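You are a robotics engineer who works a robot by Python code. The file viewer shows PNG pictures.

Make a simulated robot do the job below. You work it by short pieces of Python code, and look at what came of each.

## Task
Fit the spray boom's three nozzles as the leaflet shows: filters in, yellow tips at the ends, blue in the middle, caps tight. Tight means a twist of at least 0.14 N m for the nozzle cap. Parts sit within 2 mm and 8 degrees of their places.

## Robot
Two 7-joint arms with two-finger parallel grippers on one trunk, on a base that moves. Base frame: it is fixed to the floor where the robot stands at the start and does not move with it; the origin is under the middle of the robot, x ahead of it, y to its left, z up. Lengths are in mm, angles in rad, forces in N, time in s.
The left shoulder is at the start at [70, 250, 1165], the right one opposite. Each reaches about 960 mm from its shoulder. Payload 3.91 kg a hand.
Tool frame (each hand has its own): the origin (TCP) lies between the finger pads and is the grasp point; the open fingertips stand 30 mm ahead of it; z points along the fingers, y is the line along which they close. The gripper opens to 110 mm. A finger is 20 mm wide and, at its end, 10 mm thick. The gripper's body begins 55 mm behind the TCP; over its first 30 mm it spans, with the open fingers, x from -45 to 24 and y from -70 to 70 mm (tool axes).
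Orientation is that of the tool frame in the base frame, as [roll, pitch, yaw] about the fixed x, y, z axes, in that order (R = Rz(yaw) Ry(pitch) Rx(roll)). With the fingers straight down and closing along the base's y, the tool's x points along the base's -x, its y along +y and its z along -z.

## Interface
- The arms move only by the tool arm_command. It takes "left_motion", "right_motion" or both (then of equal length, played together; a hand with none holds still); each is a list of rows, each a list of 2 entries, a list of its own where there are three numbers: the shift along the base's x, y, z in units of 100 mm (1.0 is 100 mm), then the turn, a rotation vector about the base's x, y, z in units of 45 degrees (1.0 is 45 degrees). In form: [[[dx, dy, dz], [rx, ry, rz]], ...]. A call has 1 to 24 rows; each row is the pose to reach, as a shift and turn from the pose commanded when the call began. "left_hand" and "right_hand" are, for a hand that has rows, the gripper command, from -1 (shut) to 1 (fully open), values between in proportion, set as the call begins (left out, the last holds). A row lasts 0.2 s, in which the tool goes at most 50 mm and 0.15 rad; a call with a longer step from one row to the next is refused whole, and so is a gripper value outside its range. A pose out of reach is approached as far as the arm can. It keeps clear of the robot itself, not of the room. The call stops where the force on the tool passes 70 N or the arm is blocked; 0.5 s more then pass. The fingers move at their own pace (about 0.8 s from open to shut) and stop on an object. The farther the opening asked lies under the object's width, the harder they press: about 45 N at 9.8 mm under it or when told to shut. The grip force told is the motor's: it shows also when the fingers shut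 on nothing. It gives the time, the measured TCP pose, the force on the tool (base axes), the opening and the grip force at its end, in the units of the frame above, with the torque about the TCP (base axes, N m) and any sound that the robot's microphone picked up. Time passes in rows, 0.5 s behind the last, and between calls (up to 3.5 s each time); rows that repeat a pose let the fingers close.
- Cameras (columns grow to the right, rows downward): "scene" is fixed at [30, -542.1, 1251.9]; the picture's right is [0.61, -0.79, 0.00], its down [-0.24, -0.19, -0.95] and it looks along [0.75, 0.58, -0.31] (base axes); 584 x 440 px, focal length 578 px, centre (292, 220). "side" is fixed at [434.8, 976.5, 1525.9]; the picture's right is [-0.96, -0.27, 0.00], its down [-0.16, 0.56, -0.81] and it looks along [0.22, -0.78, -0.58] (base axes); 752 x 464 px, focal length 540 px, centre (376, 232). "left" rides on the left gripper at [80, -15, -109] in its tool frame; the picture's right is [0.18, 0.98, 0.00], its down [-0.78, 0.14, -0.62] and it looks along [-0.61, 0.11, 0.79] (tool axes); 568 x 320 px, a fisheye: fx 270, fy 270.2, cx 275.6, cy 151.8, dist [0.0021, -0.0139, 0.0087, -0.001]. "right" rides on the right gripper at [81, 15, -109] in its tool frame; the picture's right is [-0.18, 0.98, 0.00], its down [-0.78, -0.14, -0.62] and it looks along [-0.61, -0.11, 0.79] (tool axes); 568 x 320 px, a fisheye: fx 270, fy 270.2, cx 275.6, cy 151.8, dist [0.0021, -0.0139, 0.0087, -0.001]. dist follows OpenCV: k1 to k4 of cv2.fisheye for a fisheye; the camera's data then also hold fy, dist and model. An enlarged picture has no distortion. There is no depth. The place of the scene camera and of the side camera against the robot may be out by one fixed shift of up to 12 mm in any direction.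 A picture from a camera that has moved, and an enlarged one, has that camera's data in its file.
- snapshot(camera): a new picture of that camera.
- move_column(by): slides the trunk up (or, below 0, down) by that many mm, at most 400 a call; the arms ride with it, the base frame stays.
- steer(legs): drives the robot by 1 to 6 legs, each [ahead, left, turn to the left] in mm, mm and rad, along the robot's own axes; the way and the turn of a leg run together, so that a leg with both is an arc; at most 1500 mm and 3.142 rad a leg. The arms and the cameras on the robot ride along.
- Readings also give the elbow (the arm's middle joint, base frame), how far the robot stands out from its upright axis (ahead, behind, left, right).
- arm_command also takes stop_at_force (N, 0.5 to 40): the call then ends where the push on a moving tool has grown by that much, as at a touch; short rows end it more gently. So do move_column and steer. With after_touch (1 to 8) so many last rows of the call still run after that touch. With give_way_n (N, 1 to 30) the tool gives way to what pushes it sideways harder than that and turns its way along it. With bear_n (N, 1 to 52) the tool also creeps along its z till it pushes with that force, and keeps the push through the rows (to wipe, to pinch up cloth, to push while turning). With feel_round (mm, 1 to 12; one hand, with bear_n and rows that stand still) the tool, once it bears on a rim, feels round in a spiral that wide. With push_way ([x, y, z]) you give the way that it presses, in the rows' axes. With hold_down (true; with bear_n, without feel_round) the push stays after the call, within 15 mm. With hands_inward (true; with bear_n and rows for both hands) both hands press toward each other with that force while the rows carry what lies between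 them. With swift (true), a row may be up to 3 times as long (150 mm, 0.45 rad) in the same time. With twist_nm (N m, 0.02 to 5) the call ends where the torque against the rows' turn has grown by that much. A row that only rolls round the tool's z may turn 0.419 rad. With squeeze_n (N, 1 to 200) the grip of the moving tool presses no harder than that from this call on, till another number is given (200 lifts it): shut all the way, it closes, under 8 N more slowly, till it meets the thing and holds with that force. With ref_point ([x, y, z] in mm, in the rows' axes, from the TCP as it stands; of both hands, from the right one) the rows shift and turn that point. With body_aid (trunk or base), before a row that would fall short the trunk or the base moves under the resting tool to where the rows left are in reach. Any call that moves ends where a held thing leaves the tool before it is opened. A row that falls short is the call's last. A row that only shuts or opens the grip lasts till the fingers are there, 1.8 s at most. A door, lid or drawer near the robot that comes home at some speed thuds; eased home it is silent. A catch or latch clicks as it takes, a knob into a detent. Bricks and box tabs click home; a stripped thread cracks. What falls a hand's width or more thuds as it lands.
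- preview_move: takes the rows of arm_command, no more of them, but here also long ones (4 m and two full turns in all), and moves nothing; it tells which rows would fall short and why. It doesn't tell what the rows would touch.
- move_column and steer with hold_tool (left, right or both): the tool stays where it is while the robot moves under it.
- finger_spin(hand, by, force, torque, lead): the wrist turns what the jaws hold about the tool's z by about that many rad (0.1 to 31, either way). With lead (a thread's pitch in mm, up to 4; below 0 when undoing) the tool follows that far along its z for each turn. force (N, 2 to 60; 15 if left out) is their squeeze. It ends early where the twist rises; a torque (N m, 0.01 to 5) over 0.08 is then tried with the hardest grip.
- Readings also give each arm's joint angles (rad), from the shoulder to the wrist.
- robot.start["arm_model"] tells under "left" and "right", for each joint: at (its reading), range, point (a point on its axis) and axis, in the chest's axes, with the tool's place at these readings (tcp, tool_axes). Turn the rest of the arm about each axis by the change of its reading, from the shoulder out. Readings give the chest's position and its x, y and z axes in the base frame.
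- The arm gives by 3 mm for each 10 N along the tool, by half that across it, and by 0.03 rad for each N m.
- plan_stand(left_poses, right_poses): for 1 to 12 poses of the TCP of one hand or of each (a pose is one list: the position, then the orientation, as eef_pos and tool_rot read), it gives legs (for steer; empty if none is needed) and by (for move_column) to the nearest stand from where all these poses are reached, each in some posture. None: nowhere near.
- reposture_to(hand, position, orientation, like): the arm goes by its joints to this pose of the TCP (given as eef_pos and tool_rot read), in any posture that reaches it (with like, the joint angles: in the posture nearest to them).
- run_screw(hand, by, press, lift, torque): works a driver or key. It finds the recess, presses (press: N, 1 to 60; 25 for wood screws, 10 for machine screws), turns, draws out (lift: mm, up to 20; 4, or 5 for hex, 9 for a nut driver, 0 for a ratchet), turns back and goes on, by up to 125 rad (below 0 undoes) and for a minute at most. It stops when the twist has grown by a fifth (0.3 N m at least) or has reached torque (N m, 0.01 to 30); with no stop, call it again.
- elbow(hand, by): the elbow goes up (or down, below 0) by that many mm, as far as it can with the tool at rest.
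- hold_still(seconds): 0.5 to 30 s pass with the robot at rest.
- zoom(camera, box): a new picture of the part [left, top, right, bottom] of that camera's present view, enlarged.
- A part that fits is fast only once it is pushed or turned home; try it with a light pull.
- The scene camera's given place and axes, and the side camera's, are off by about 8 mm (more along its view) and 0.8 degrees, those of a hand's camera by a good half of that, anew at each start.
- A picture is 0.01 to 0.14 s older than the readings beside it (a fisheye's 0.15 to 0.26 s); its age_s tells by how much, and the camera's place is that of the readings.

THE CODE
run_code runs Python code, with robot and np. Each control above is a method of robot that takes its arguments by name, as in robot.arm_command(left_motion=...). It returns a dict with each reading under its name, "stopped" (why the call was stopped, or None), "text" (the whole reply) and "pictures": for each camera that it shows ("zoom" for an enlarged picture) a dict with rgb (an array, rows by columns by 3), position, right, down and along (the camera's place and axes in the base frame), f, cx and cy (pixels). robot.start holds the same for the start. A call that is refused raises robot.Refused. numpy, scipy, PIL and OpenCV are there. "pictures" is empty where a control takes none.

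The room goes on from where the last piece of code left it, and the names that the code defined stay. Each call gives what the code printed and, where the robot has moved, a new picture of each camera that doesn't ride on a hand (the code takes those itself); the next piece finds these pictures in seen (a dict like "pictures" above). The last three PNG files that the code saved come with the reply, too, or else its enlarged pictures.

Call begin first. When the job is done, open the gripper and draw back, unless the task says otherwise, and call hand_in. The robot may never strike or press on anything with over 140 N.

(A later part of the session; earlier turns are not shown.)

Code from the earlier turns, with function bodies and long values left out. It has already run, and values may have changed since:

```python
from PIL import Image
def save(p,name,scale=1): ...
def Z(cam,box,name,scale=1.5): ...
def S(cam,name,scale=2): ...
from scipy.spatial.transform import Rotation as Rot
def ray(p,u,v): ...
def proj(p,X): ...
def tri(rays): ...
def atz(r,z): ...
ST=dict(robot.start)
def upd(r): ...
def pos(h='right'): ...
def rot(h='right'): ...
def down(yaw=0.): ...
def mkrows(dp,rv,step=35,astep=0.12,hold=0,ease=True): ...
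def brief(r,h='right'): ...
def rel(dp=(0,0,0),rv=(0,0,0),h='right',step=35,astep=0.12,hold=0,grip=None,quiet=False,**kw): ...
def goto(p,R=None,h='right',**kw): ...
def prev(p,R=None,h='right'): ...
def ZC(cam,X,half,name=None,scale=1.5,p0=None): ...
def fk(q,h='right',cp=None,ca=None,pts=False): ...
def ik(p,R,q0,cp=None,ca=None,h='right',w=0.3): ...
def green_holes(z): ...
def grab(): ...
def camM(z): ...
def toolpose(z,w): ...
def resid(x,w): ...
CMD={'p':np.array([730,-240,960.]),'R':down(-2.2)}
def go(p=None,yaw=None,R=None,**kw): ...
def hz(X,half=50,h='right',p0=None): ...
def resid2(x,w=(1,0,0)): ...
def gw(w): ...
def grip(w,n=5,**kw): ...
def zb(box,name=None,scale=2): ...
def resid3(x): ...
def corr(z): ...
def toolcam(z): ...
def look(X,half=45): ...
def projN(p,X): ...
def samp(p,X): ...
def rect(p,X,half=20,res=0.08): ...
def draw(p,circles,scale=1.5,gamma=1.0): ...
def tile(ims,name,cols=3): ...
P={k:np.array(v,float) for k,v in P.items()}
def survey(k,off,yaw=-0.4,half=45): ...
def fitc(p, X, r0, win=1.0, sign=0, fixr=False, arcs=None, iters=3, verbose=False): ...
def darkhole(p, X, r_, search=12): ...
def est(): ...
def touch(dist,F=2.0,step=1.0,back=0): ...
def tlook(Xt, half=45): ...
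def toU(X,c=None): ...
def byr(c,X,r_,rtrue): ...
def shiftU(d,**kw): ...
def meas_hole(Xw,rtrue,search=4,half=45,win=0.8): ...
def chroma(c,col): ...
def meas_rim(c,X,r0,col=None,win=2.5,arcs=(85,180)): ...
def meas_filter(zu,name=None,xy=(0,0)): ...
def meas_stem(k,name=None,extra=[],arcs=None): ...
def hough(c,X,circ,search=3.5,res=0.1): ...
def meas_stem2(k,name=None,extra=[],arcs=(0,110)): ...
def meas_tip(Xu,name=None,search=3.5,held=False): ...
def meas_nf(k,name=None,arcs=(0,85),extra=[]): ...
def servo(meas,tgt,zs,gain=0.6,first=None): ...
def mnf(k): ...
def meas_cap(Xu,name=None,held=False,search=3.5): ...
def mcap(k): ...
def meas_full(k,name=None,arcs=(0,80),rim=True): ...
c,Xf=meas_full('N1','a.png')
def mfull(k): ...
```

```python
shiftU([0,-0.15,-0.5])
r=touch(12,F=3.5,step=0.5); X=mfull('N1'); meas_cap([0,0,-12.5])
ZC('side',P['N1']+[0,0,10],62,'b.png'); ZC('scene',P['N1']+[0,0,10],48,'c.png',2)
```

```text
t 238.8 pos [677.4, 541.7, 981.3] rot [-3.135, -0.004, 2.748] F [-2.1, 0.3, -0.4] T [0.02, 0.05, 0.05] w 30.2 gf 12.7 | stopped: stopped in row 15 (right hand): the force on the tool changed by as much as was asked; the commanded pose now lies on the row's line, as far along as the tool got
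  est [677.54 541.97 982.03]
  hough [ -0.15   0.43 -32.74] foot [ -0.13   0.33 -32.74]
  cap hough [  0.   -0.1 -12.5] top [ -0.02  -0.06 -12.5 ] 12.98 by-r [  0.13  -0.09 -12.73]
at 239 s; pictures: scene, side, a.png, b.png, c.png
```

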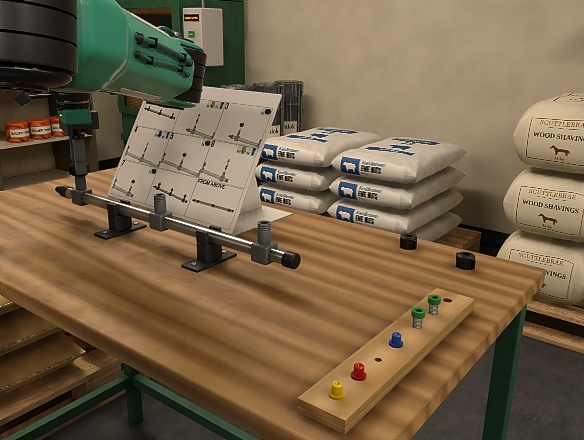

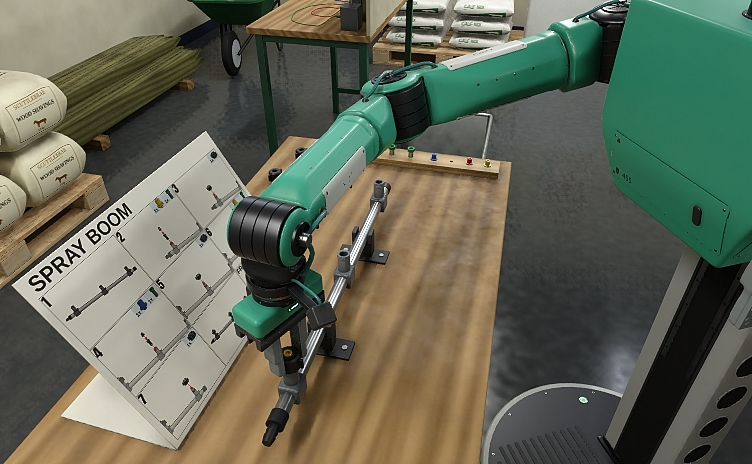

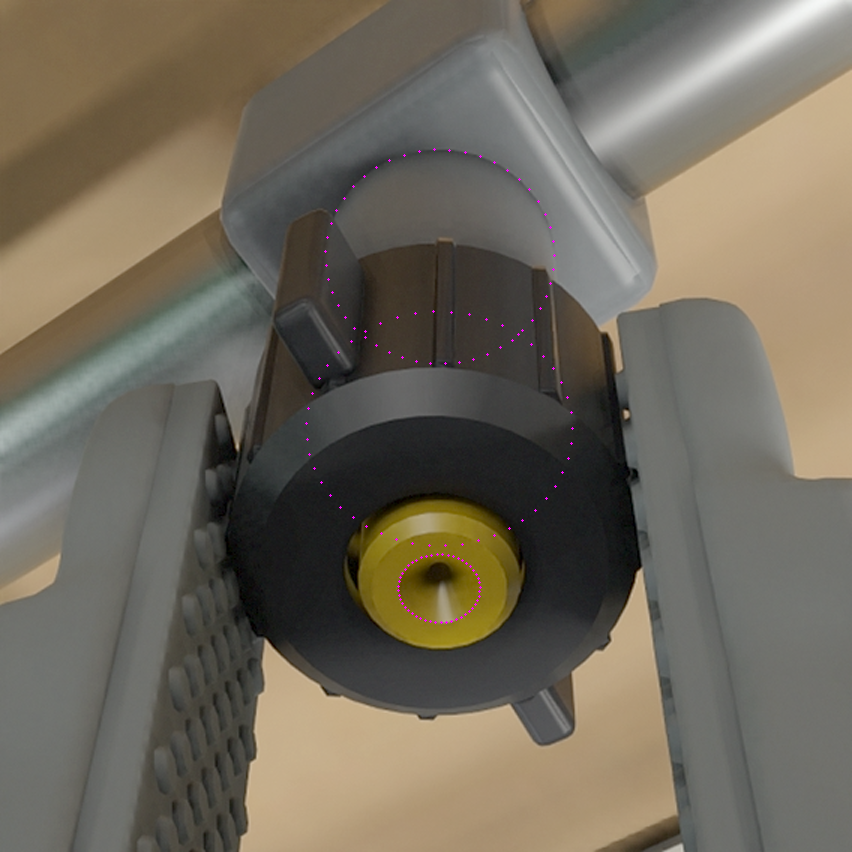

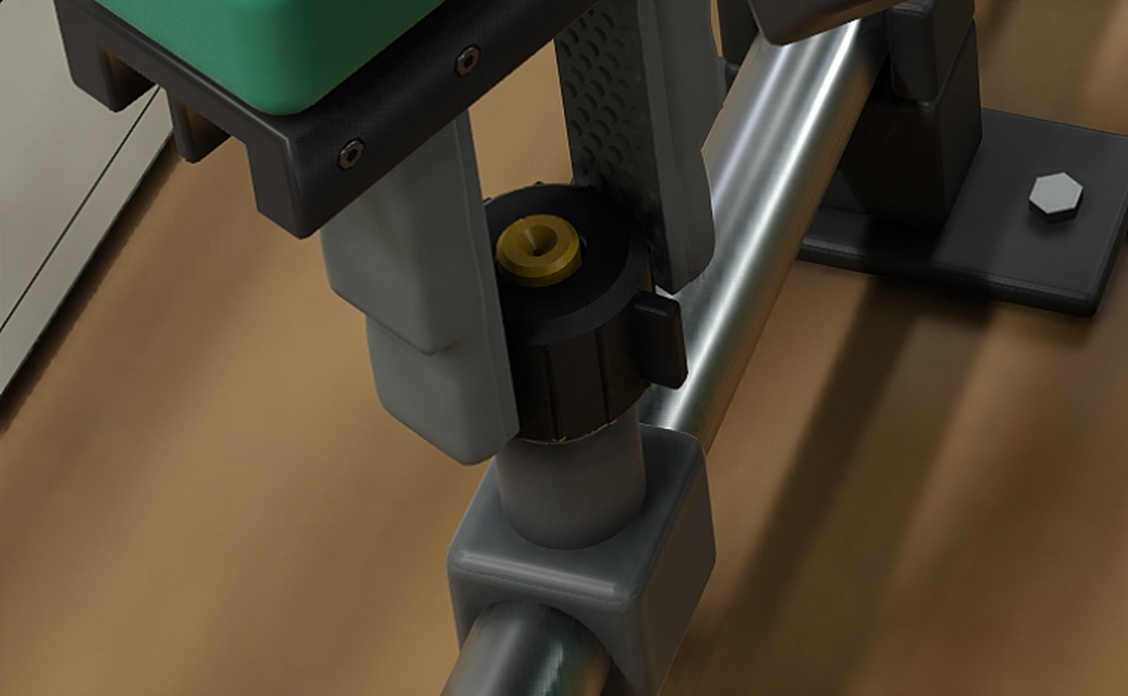

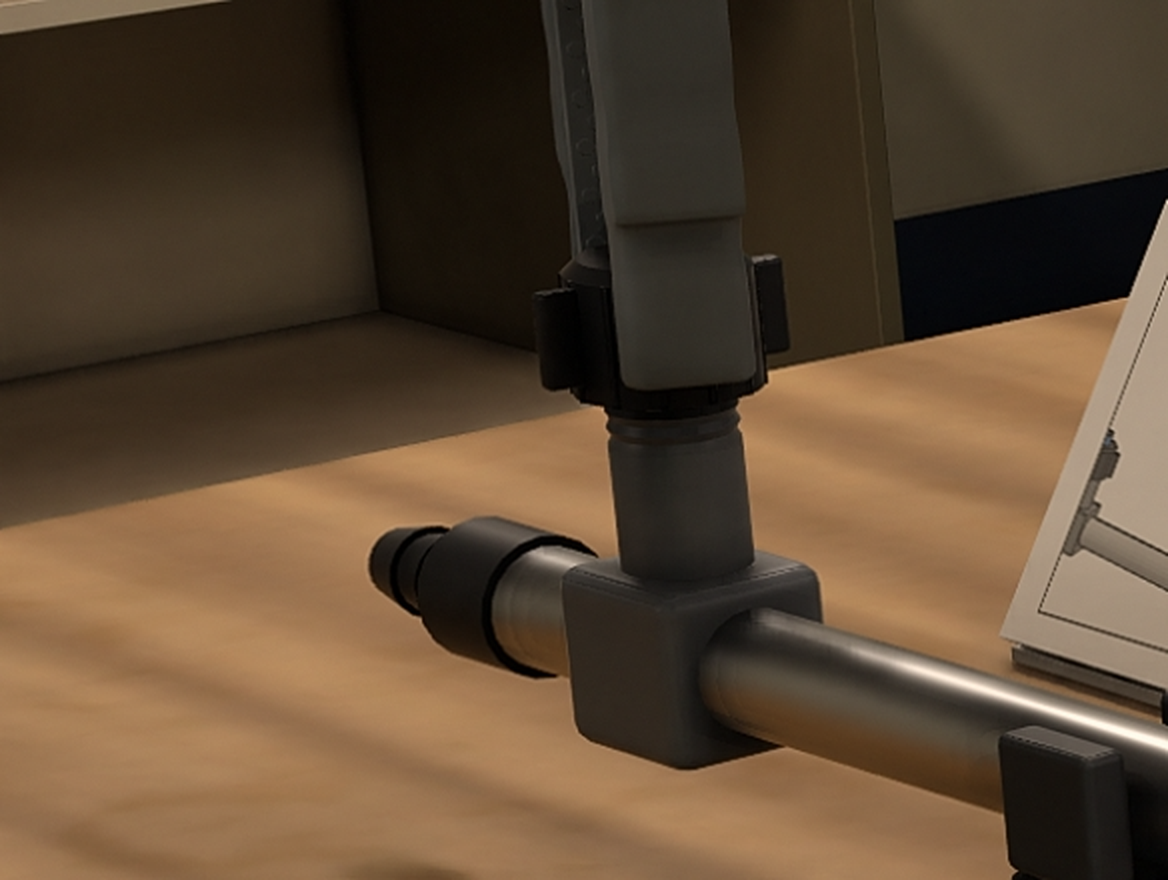

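```python
def yawof(R): return float((R*down(0).inv()).as_rotvec()[2])
def sync():
    t,R=est(); CMD['p']=t.copy(); return t,R
def turn(a,step=0.15,bear=3,tw=0.12,hold=0):
    n=int(np.ceil(abs(a)/step)); rows=[[[0,0,0],[0,0,-a*(i+1)/n/(np.pi/4)]] for i in range(n)]; rows+=[rows[-1]]*hold
    kw={}
    if bear: kw['bear_n']=bear
    if tw: kw['twist_nm']=tw
    R0=rot(); r=upd(robot.arm_command(right_motion=rows,**kw)); brief(r)
    t,R=est(); y=(Rot.from_matrix(R)*R0.inv()).as_rotvec()[2]
    if abs(a)>3: y=(y+a+np.pi)%(2*np.pi)-np.pi-a
    CMD['R']=Rot.from_euler('z',y if r['stopped'] else -a)*CMD['R']; CMD['p'][2]=t[2]
    print('  turned %.3f'%-y,'est',t,'q7',r['right_joint angles'][6],[l for l in r['text'].split('\n') if any(w in l.lower() for w in('sound','heard','short','click','crack','bear','mean'))])
    return r
r=turn(1.0); print(r['text'][-700:])
meas_cap([0,0,-12.5],'a.png')
ZC('side',P['N1']+[0,0,10],62,'b.png'); ZC('scene',P['N1']+[0,0,10],48,'c.png',2)
```

```text
t 240.7 pos [677.3, 541.4, 980.8] rot [-3.136, 0.0, 1.739] F [-2.2, -1.7, 2.6] T [0.04, -0.01, 0.04] w 30.2 gf 12.4 | stopped: None
  turned 1.009 est [676.68 541.5  981.71] q7 -0.269 []
 1.302, -1.714, 1.963, -1.154, 2.004, -2.402]
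left_elbow: [-96.4, 772.1, 1331.9]
right_eef_pos: [677.3, 541.4, 980.8]
right_tool_rot: [-3.136, 0.0, 1.739]
right_force: [-2.2, -1.7, 2.6]
right_ft_torque: [0.04, -0.01, 0.04]
right_grip_width: 30.2
right_grip_force: 12.4
right_joint angles: [1.356, 0.061, -1.382, 1.007, -1.841, 1.597, -0.269]
right_elbow: [617.7, 166.7, 1172.6]
right joints allow a turn about the tool's z of: [3.316, -2.618]
trunk travel left (down, up): [-685.0, 255.0]
robot x, y, heading: [95.2, 147.9, 0.547]
stands out: [771.0, 290.0, 707.0, 332.0]
chest position: [96.0, 151.3, 1249.6]
chest axes: [[0.8535, 0.5211, -0.0033], [-0.5211, 0.8535, -0.0018], [0.0018, 0.0033, 1.0]]
  cap hough [  0.   -0.1 -12.5] top [ -0.02  -0.06 -12.5 ] 12.98 by-r [  0.12  -0.09 -12.72]
at 241 s; pictures: scene, side, a.png, b.png, c.png
```

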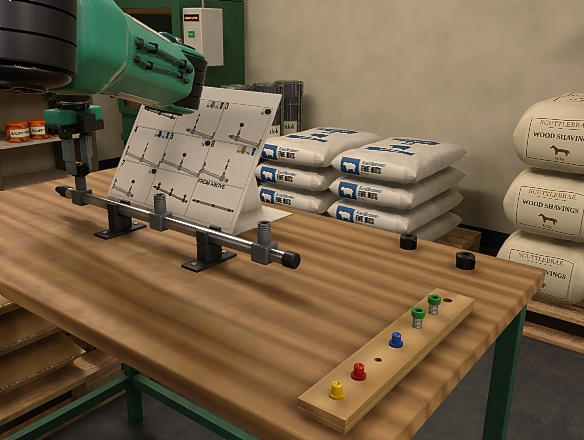

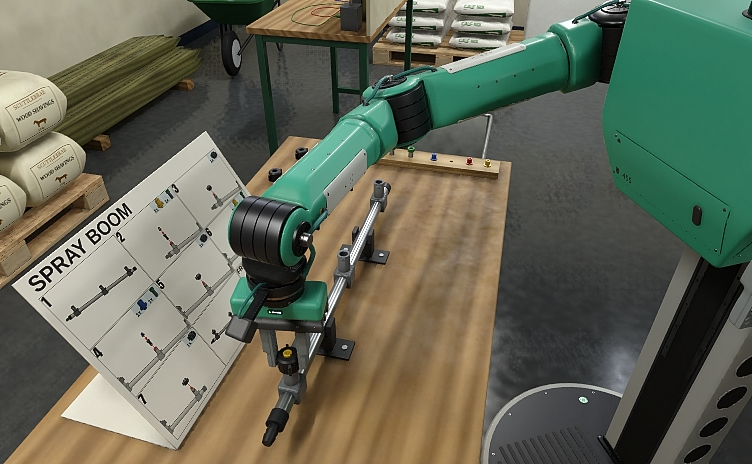

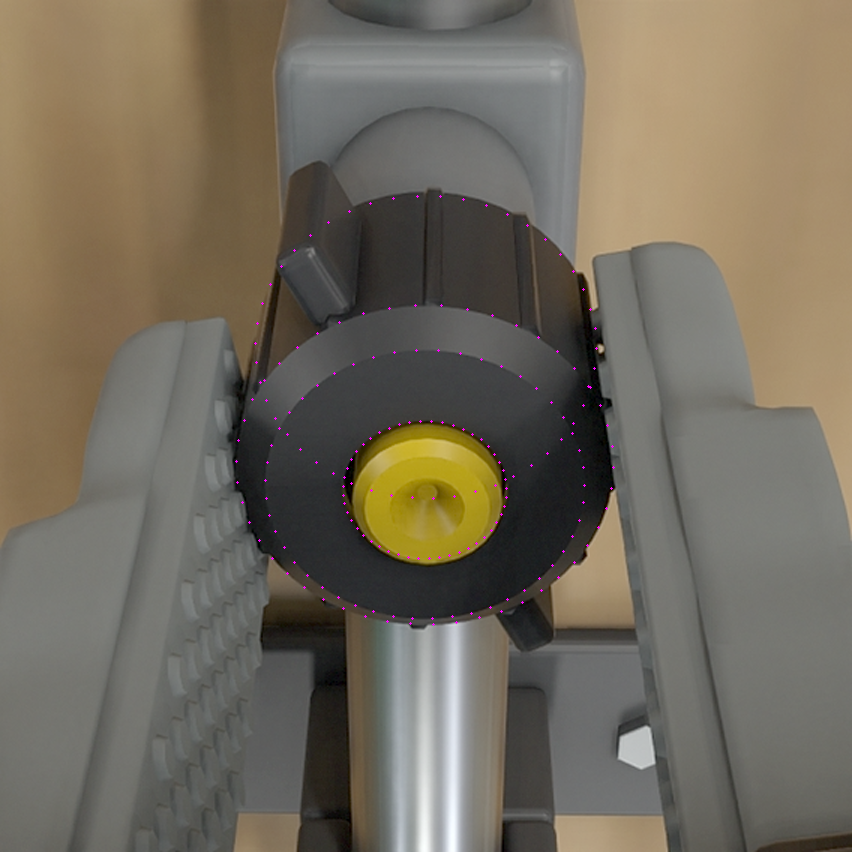

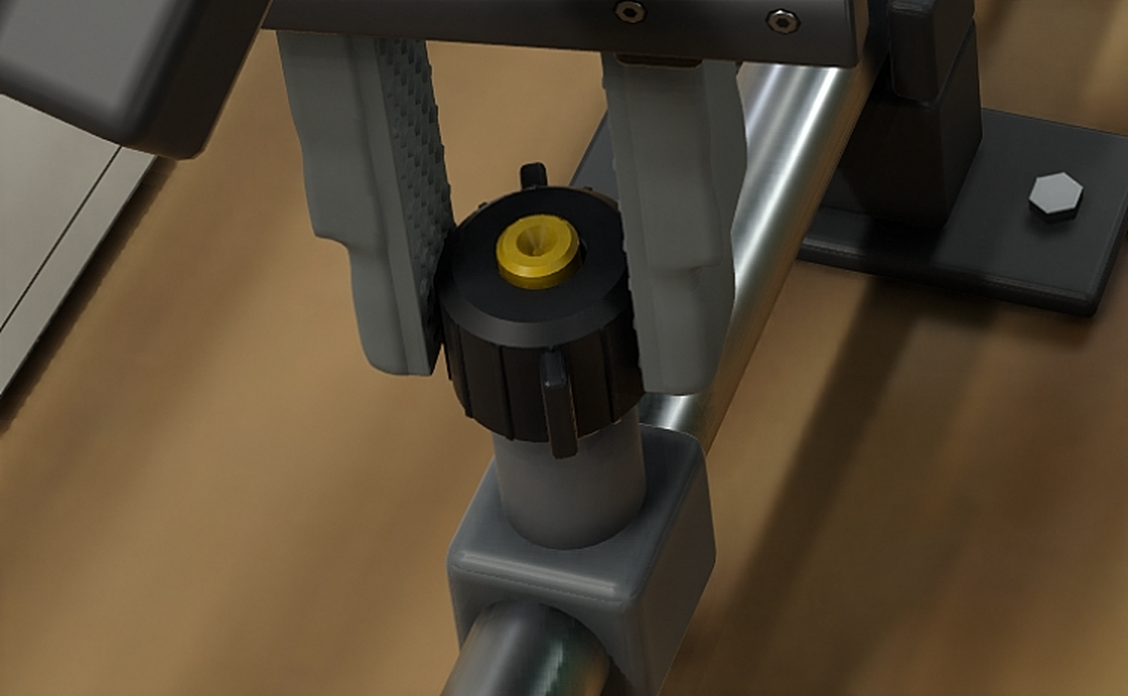

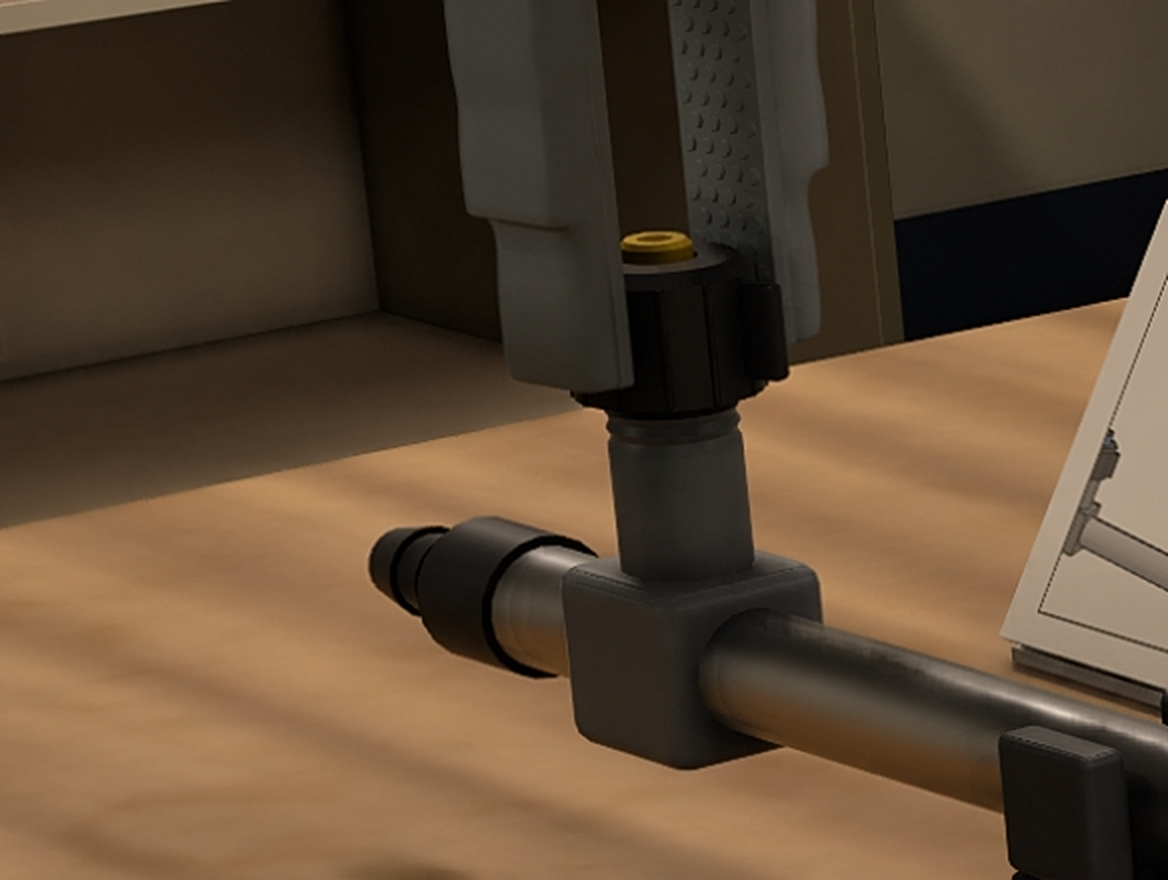

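```python
go(CMD['p']+[-0.3,-0.25,0],quiet=True,hold=1)
r=turn(1.5); 
if not r['stopped']: r=turn(1.5)
meas_cap([0,0,-12.5],'a.png')
ZC('side',P['N1']+[0,0,10],62,'b.png'); ZC('scene',P['N1']+[0,0,10],48,'c.png',2)
```

```text
t 243.6 pos [677.5, 540.8, 981.2] rot [-3.138, -0.006, 0.247] F [1.3, 3.8, 2.7] T [0.2, 0.05, 0.01] w 30.6 gf 12.8 | stopped: None
  turned 1.494 est [677.64 541.33 981.01] q7 1.22 []
t 246.0 pos [676.4, 541.4, 980.5] rot [-3.136, -0.005, -1.25] F [0.5, 3.4, 1.5] T [0.05, 0.04, 0.03] w 30.5 gf 12.9 | stopped: None
  turned 1.497 est [676.95 541.98 981.04] q7 2.69 []
  cap hough [  0.    0.  -12.5] top [ -0.04  -0.07 -12.5 ] 13.0 by-r [ -0.04  -0.07 -12.5 ]
at 246 s; pictures: scene, side, a.png, b.png, c.png
```

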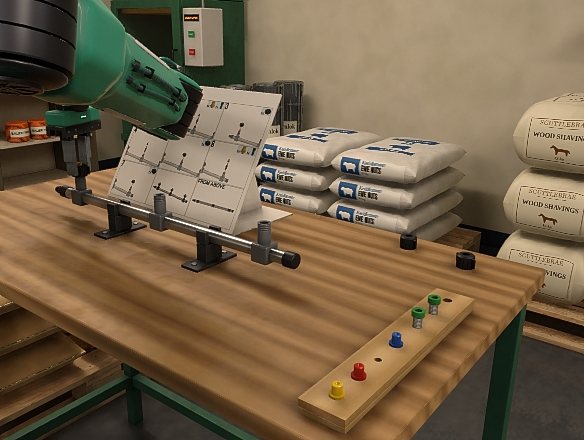

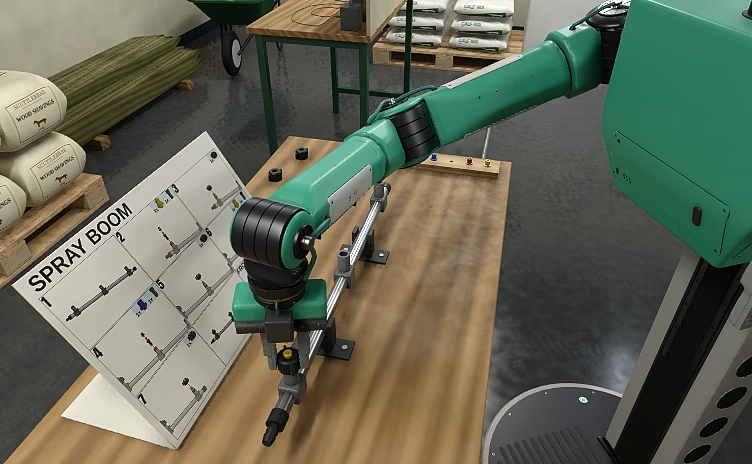

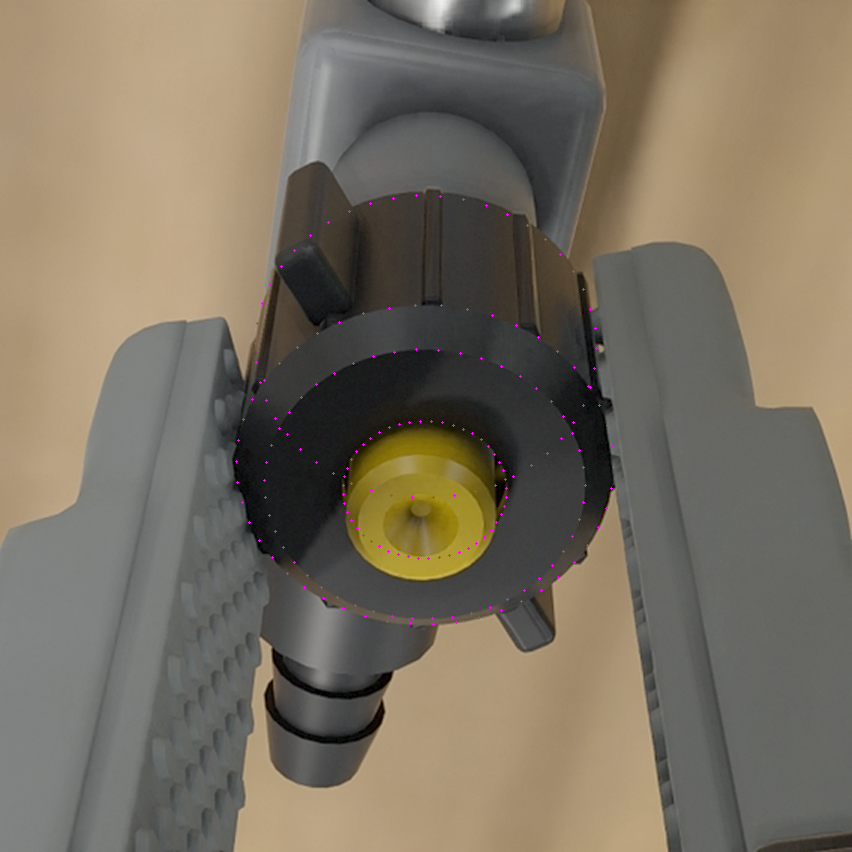

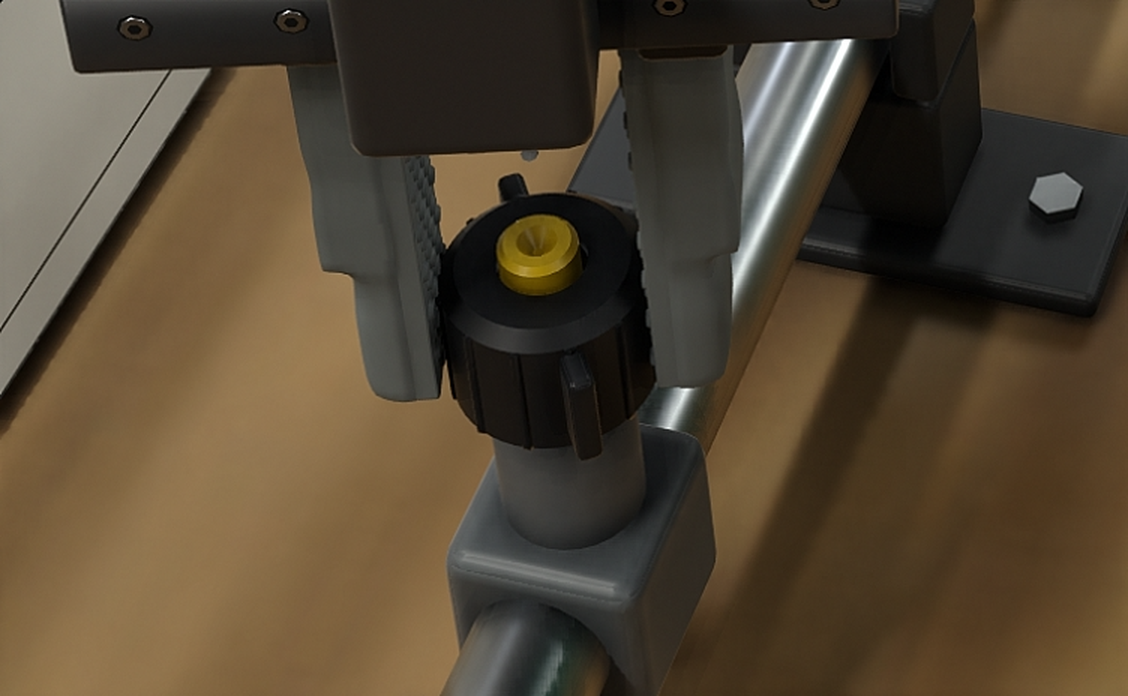

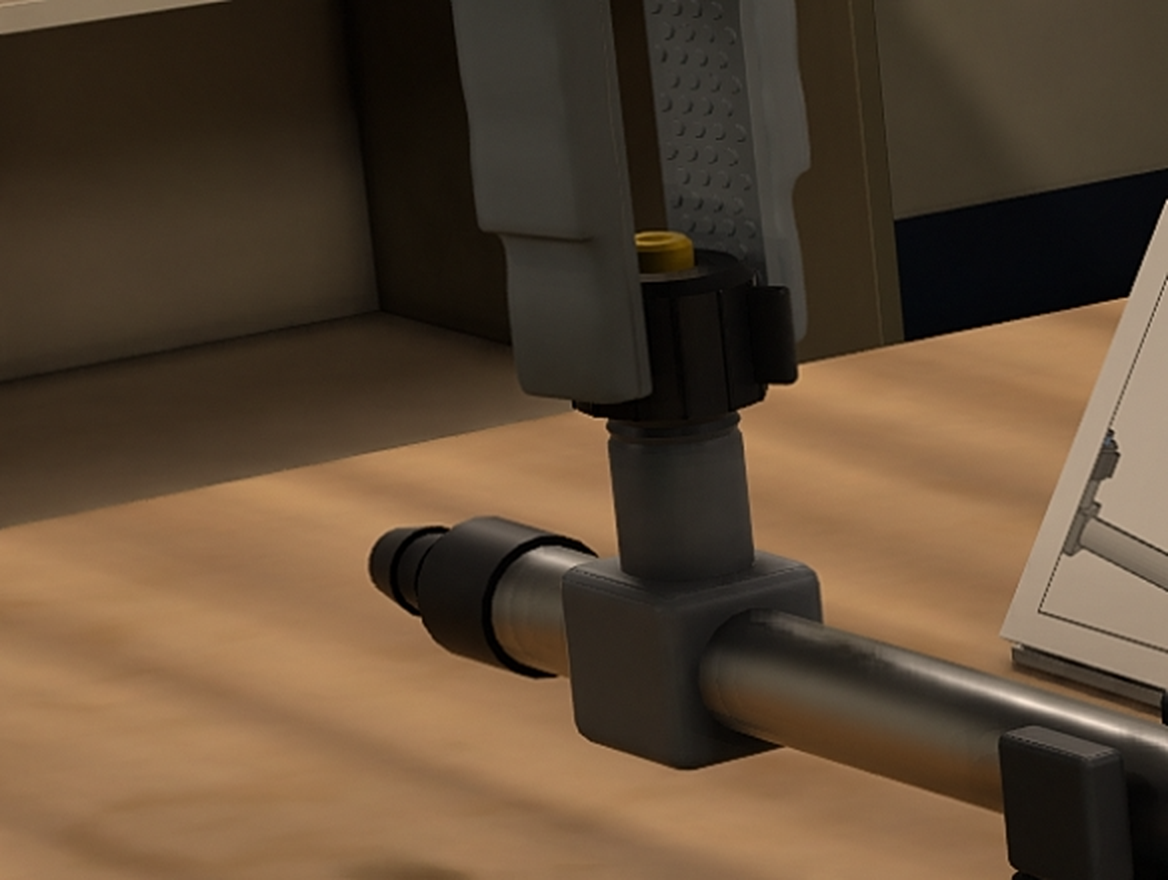

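```python
print(ST['right_elbow'],ST['right_joint angles'])
grip(62,4)
r=upd(robot.elbow(hand='right',by=120)); print(r['right_elbow'],r['right_joint angles']); brief(r)
def spinback(a):
    r=rel([0,0,0],[0,0,a],astep=0.145,hold=2,quiet=True); CMD['R']=Rot.from_euler('z',a)*CMD['R']; brief(r); print('  q',r['right_joint angles'],r['right_elbow'])
spinback(3.44)
c,X,Xr=meas_cap([0,0,-12.5],'a.png')
```

```text
[609.9, 171.5, 1135.7] [1.257, 0.033, -1.19, 1.016, -2.042, 1.698, 2.69]
t 248.1 pos [676.8, 541.8, 980.5] rot [-3.138, -0.007, -1.25] F [-0.6, 0.0, -0.1] T [0.0, 0.01, -0.01] w 62.6 gf 0.2 | stopped: None
[621.7, 180.8, 1255.7] [1.6, 0.044, -1.868, 1.011, -1.393, 1.335, 2.742]
t 249.6 pos [676.7, 541.6, 980.6] rot [-3.138, -0.007, -1.25] F [0.1, -0.6, 0.0] T [-0.01, 0.02, 0.01] w 62.6 gf 0.0 | stopped: None
t 255.7 pos [677.5, 540.8, 978.1] rot [-3.135, -0.003, 2.185] F [-0.2, 0.6, 0.5] T [-0.02, 0.01, 0.01] w 62.6 gf 0.0 | stopped: None
  q [1.564, 0.058, -1.796, 1.009, -1.45, 1.377, -0.696] [628.2, 176.6, 1242.7]
  cap hough [ -0.3   0.9 -12.5] top [ -0.36   0.91 -12.5 ] 13.03 by-r [ -0.57   0.95 -12.17]
at 256 s; pictures: scene, side, a.png
```

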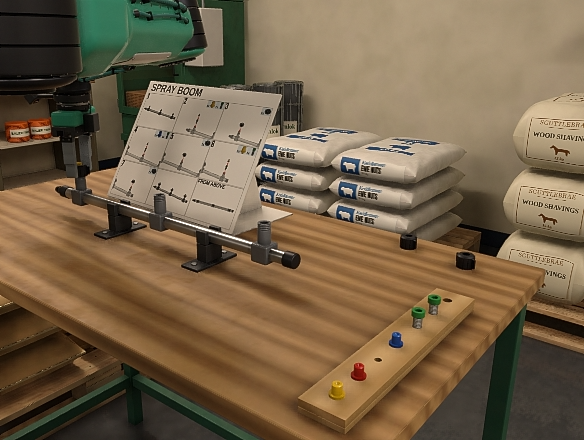

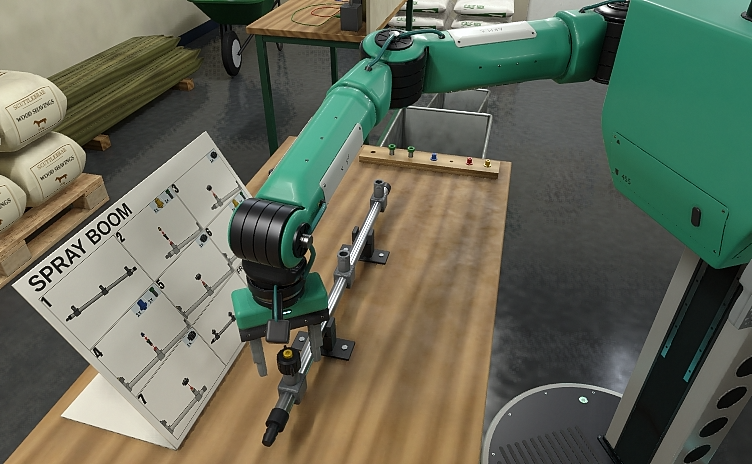

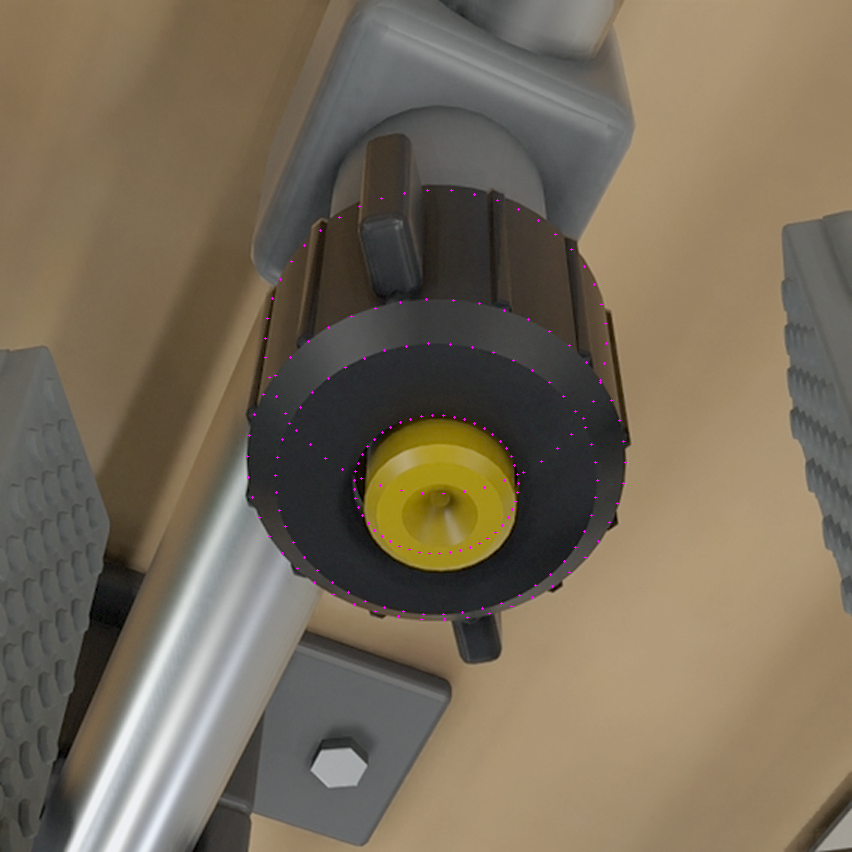

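```python
def center_cap(n=3,zt=-12.5):
    for i in range(n):
        c,X,Xr=meas_cap([0,0,zt]); m=Xr
        if np.linalg.norm(m[:2])<0.4 and abs(m[2]-zt)<1.2: break
        shiftU([0.6*m[0],0.6*m[1],0.6*(m[2]-zt) if abs(m[2]-zt)>0.8 else 0])
center_cap()
grip(0,7,squeeze_n=14)
TOT=4.0
for i in range(2):
    r=turn(np.pi/2,step=0.12)
    if r['stopped']: break
meas_cap([0,0,-12.5],'a.png')
ZC('scene',P['N1']+[0,0,10],48,'c.png',2)
```

```text
cap hough [ -0.4   0.9 -12.5] top [ -0.36   0.92 -12.5 ] 13.03 by-r [ -0.57   0.96 -12.17]
  cap hough [  0.6   0.  -12.5] top [  0.64  -0.02 -12.5 ] 13.1 by-r [  0.04   0.1  -11.57]
t 260.3 pos [678.5, 541.0, 979.5] rot [-3.139, -0.001, 2.185] F [-1.5, -2.2, 0.1] T [0.02, 0.0, 0.02] w 29.2 gf 11.0 | stopped: None
t 263.5 pos [676.6, 541.0, 978.1] rot [-3.139, 0.0, 0.615] F [-0.7, -1.8, 2.6] T [0.04, 0.03, 0.01] w 29.2 gf 11.0 | stopped: None
  turned 1.570 est [677.11 540.96 978.32] q7 0.874 []
t 266.7 pos [677.4, 541.3, 977.6] rot [3.139, -0.003, -0.954] F [-1.8, -0.3, 3.2] T [0.01, 0.02, 0.06] w 29.2 gf 11.0 | stopped: None
  turned 1.570 est [677.87 541.62 978.12] q7 2.438 []
  cap hough [  0.8  -0.2 -12.5] top [  0.81  -0.13 -12.5 ] 13.1 by-r [  0.2   -0.02 -11.55]
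at 267 s; pictures: scene, side, a.png, c.png
```

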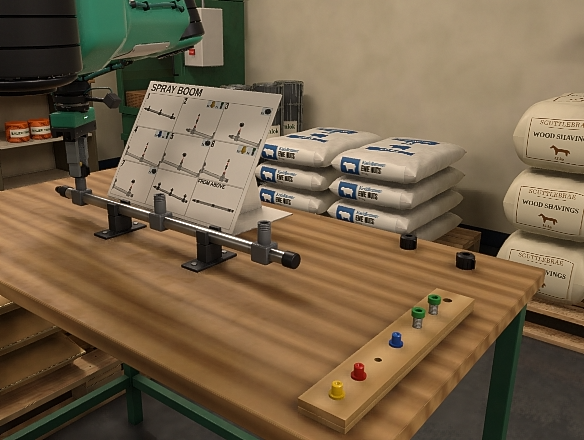

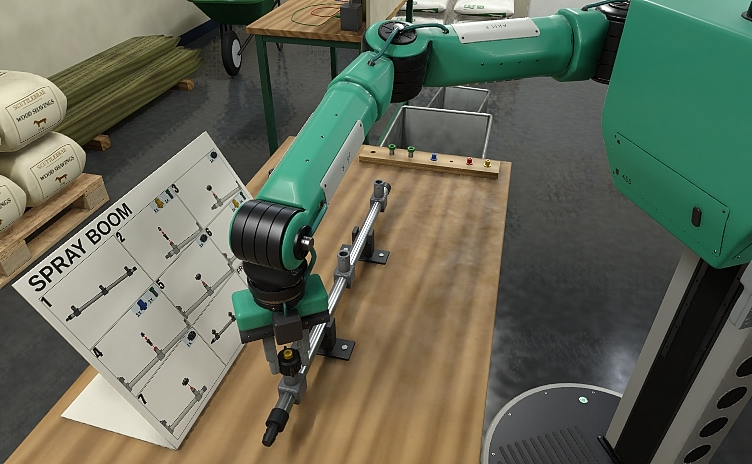

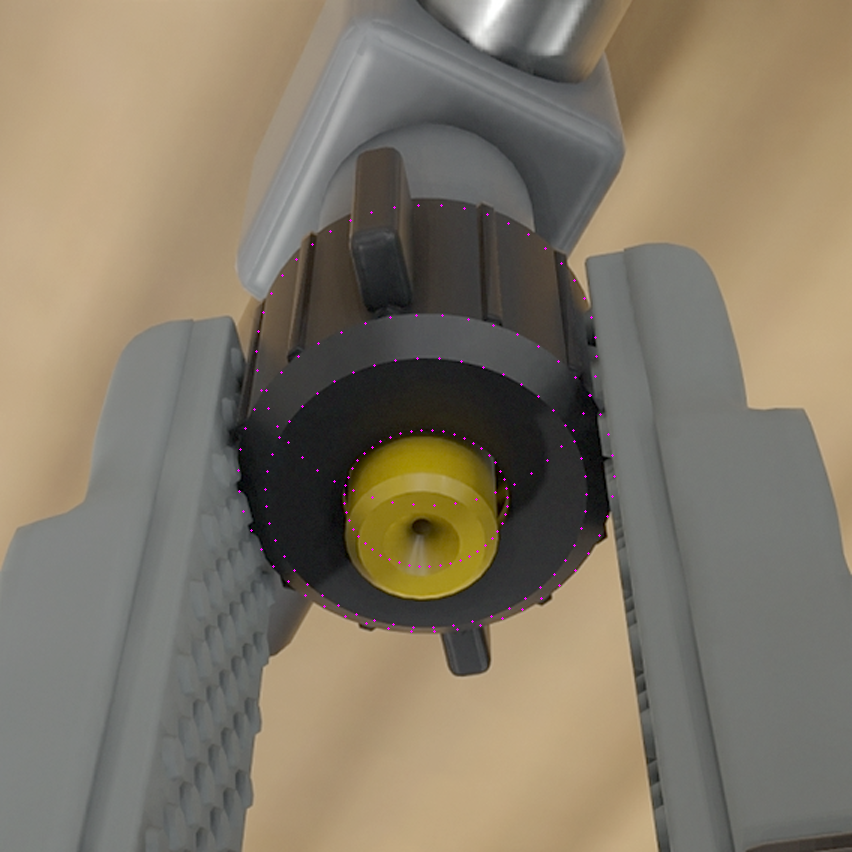

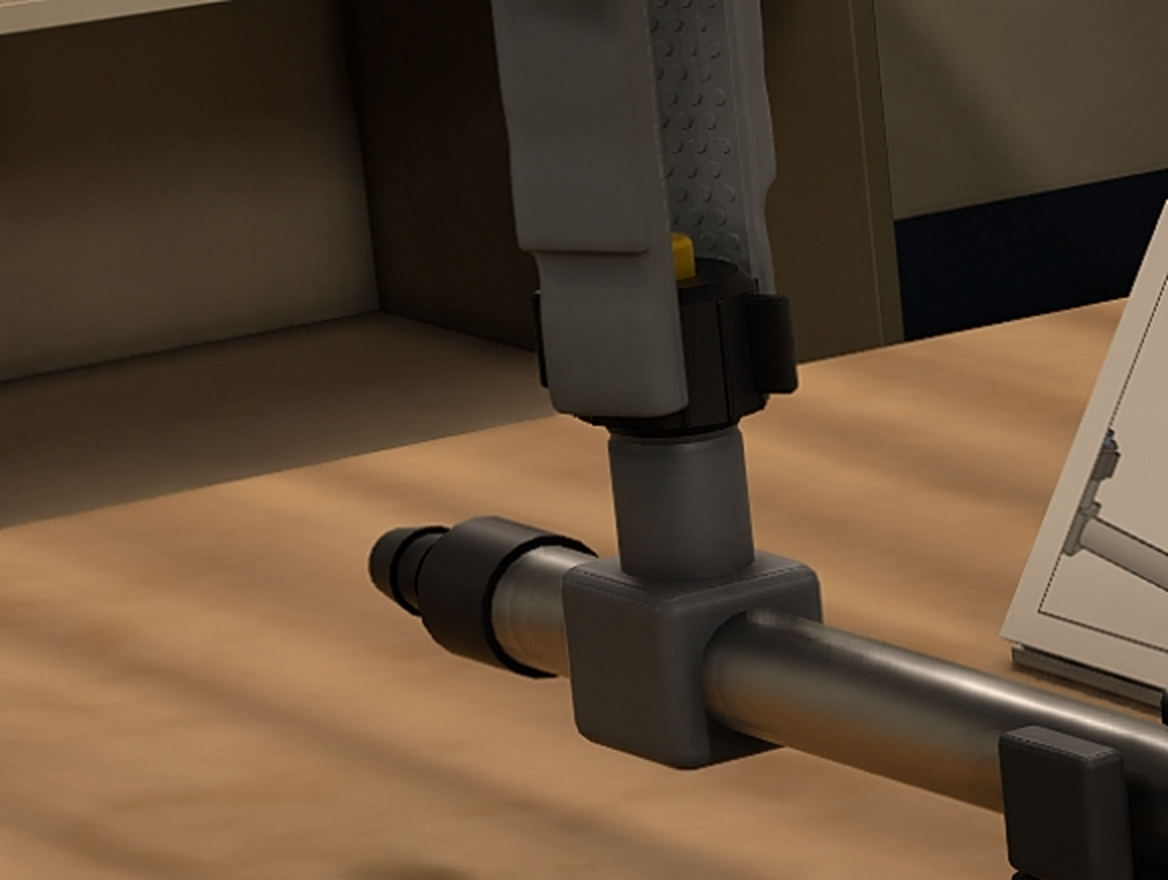

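```python
def stroke(back=np.pi,fwd=np.pi,step=0.1,tw=0.12):
    grip(62,3)
    if ST['right_elbow'][2]<1190: upd(robot.elbow(hand='right',by=70))
    spinback(back); center_cap(); grip(0,7,squeeze_n=14)
    for i in range(2):
        r=turn(fwd/2,step=step,tw=tw)
        if r['stopped']: break
    return r
r=stroke()
meas_cap([0,0,-12.5],'a.png')
ZC('scene',P['N1']+[0,0,10],48,'c.png',2)
```

```text
t 267.9 pos [677.8, 539.9, 977.1] rot [3.138, -0.005, -0.954] F [-0.5, 0.9, 0.5] T [0.02, -0.04, -0.03] w 62.1 gf 0.1 | stopped: None
t 272.9 pos [677.9, 539.0, 976.0] rot [-3.136, -0.001, 2.191] F [0.1, -0.9, 0.4] T [0.01, 0.01, 0.02] w 62.1 gf 0.1 | stopped: None
  q [1.539, 0.058, -1.775, 1.004, -1.482, 1.379, -0.7] [626.7, 177.7, 1235.8]
  cap hough [  1.1   0.4 -12.5] top [  1.38   0.55 -12.5 ] 13.25 by-r [ -0.14   0.82 -10.19]
  cap hough [  0.1   0.  -12.5] top [  0.15   0.07 -12.5 ] 13.0 by-r [  0.16   0.06 -12.52]
t 277.5 pos [678.6, 539.4, 979.6] rot [-3.139, -0.002, 2.187] F [-2.2, -0.7, 0.1] T [-0.01, -0.02, -0.02] w 29.3 gf 12.5 | stopped: None
t 281.1 pos [677.4, 540.1, 978.4] rot [-3.138, 0.003, 0.616] F [-2.4, -2.3, 1.8] T [0.0, 0.04, 0.05] w 29.3 gf 12.9 | stopped: None
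  turned 1.572 est [677.3  540.49 978.37] q7 0.873 []
t 284.7 pos [678.6, 541.4, 976.4] rot [-3.139, -0.003, -0.959] F [-1.9, 1.3, 1.9] T [0.1, 0.01, 0.05] w 29.3 gf 12.3 | stopped: None
  turned 1.576 est [677.89 541.96 976.98] q7 2.45 []
  cap hough [  0.   -0.1 -12.5] top [  0.05  -0.08 -12.5 ] 13.03 by-r [ -0.15  -0.04 -12.19]
at 285 s; pictures: scene, side, a.png, c.png
```

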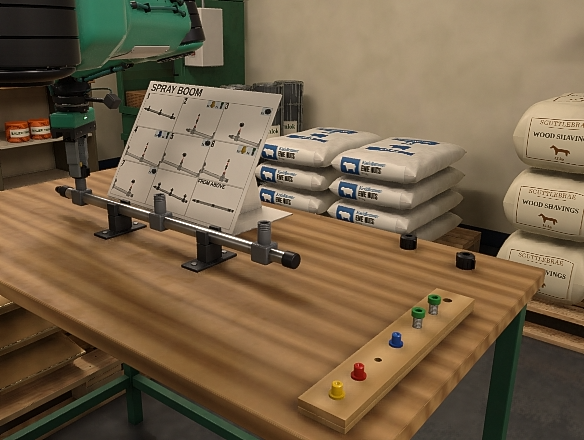

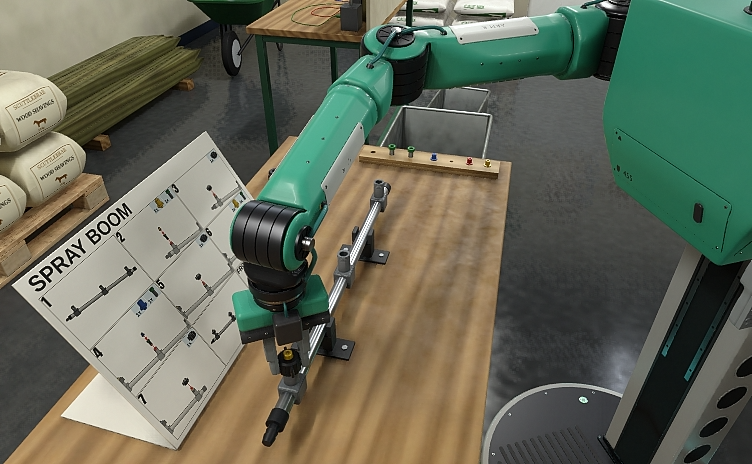

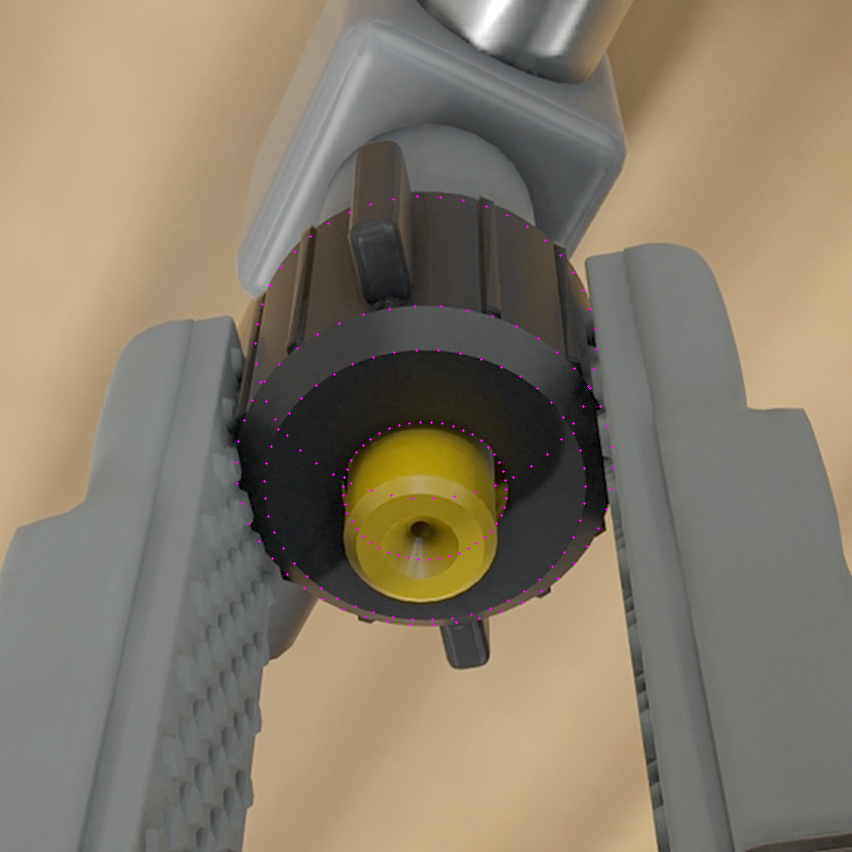

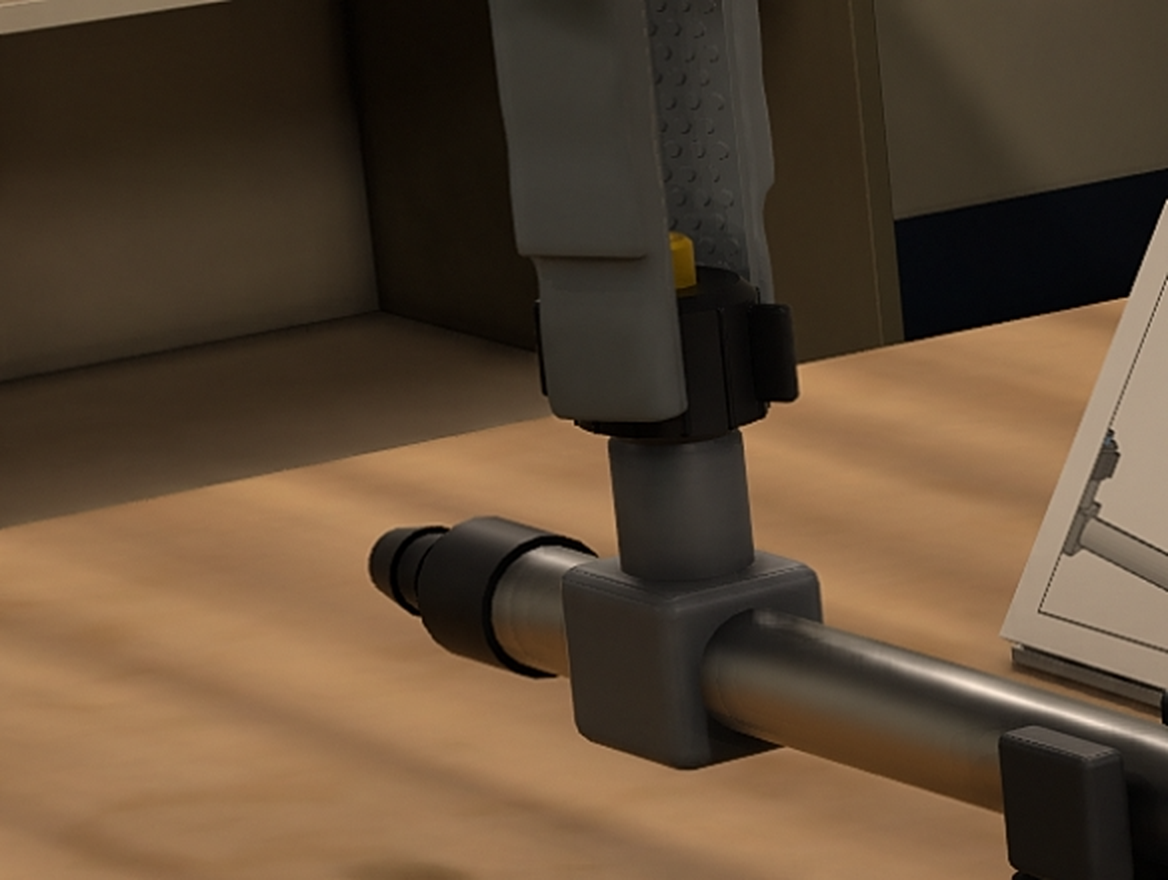

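```python
r=stroke(step=0.07,tw=0.11)
meas_cap([0,0,-12.5],'a.png')
ZC('scene',P['N1']+[0,0,10],48,'c.png',2)
```

```text
t 285.6 pos [678.0, 542.2, 976.1] rot [-3.142, -0.006, -0.956] F [-0.7, 0.5, 0.5] T [0.02, -0.02, 0.0] w 62.3 gf 0.1 | stopped: None
t 290.5 pos [677.7, 541.4, 975.2] rot [-3.138, 0.001, 2.189] F [0.4, 0.1, -0.1] T [0.0, 0.0, 0.01] w 62.3 gf 0.0 | stopped: None
  q [1.524, 0.054, -1.747, 0.997, -1.515, 1.395, -0.698] [624.6, 173.7, 1230.0]
  cap hough [  2.1  -0.9 -12.5] top [  2.13  -0.86 -12.5 ] 13.16 by-r [  1.12  -0.66 -10.98]
  cap hough [  0.1  -1.1 -12.5] top [  0.19  -1.08 -12.5 ] 13.07 by-r [ -0.26  -0.99 -11.8 ]
  cap hough [  0.6   0.2 -12.5] top [  0.6    0.29 -12.5 ] 12.99 by-r [  0.65   0.28 -12.58]
t 297.0 pos [678.7, 540.5, 976.4] rot [-3.139, -0.002, 2.186] F [-1.0, -1.7, -0.1] T [0.02, -0.02, 0.04] w 29.2 gf 11.9 | stopped: None
t 302.1 pos [676.5, 540.3, 976.2] rot [-3.137, -0.003, 0.615] F [-4.2, -0.9, 4.1] T [-0.07, 0.08, 0.05] w 29.2 gf 12.0 | stopped: None
  turned 1.571 est [676.65 540.96 976.49] q7 0.88 []
t 304.2 pos [676.2, 540.1, 976.3] rot [3.14, 0.002, 0.163] F [-1.5, -1.1, 0.1] T [-0.05, 0.02, -0.04] w 29.2 gf 12.3 | stopped: stopped in row 8 (right hand): the torque grew by the amount asked; the commanded pose is now the measured one
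  turned 0.453 est [676.33 540.87 976.6 ] q7 1.332 []
  cap hough [ -0.2  -0.1 -12.5] top [ -0.24  -0.07 -12.5 ] 13.02 by-r [ -0.38  -0.04 -12.28]
at 304 s; pictures: scene, side, a.png, c.png
```

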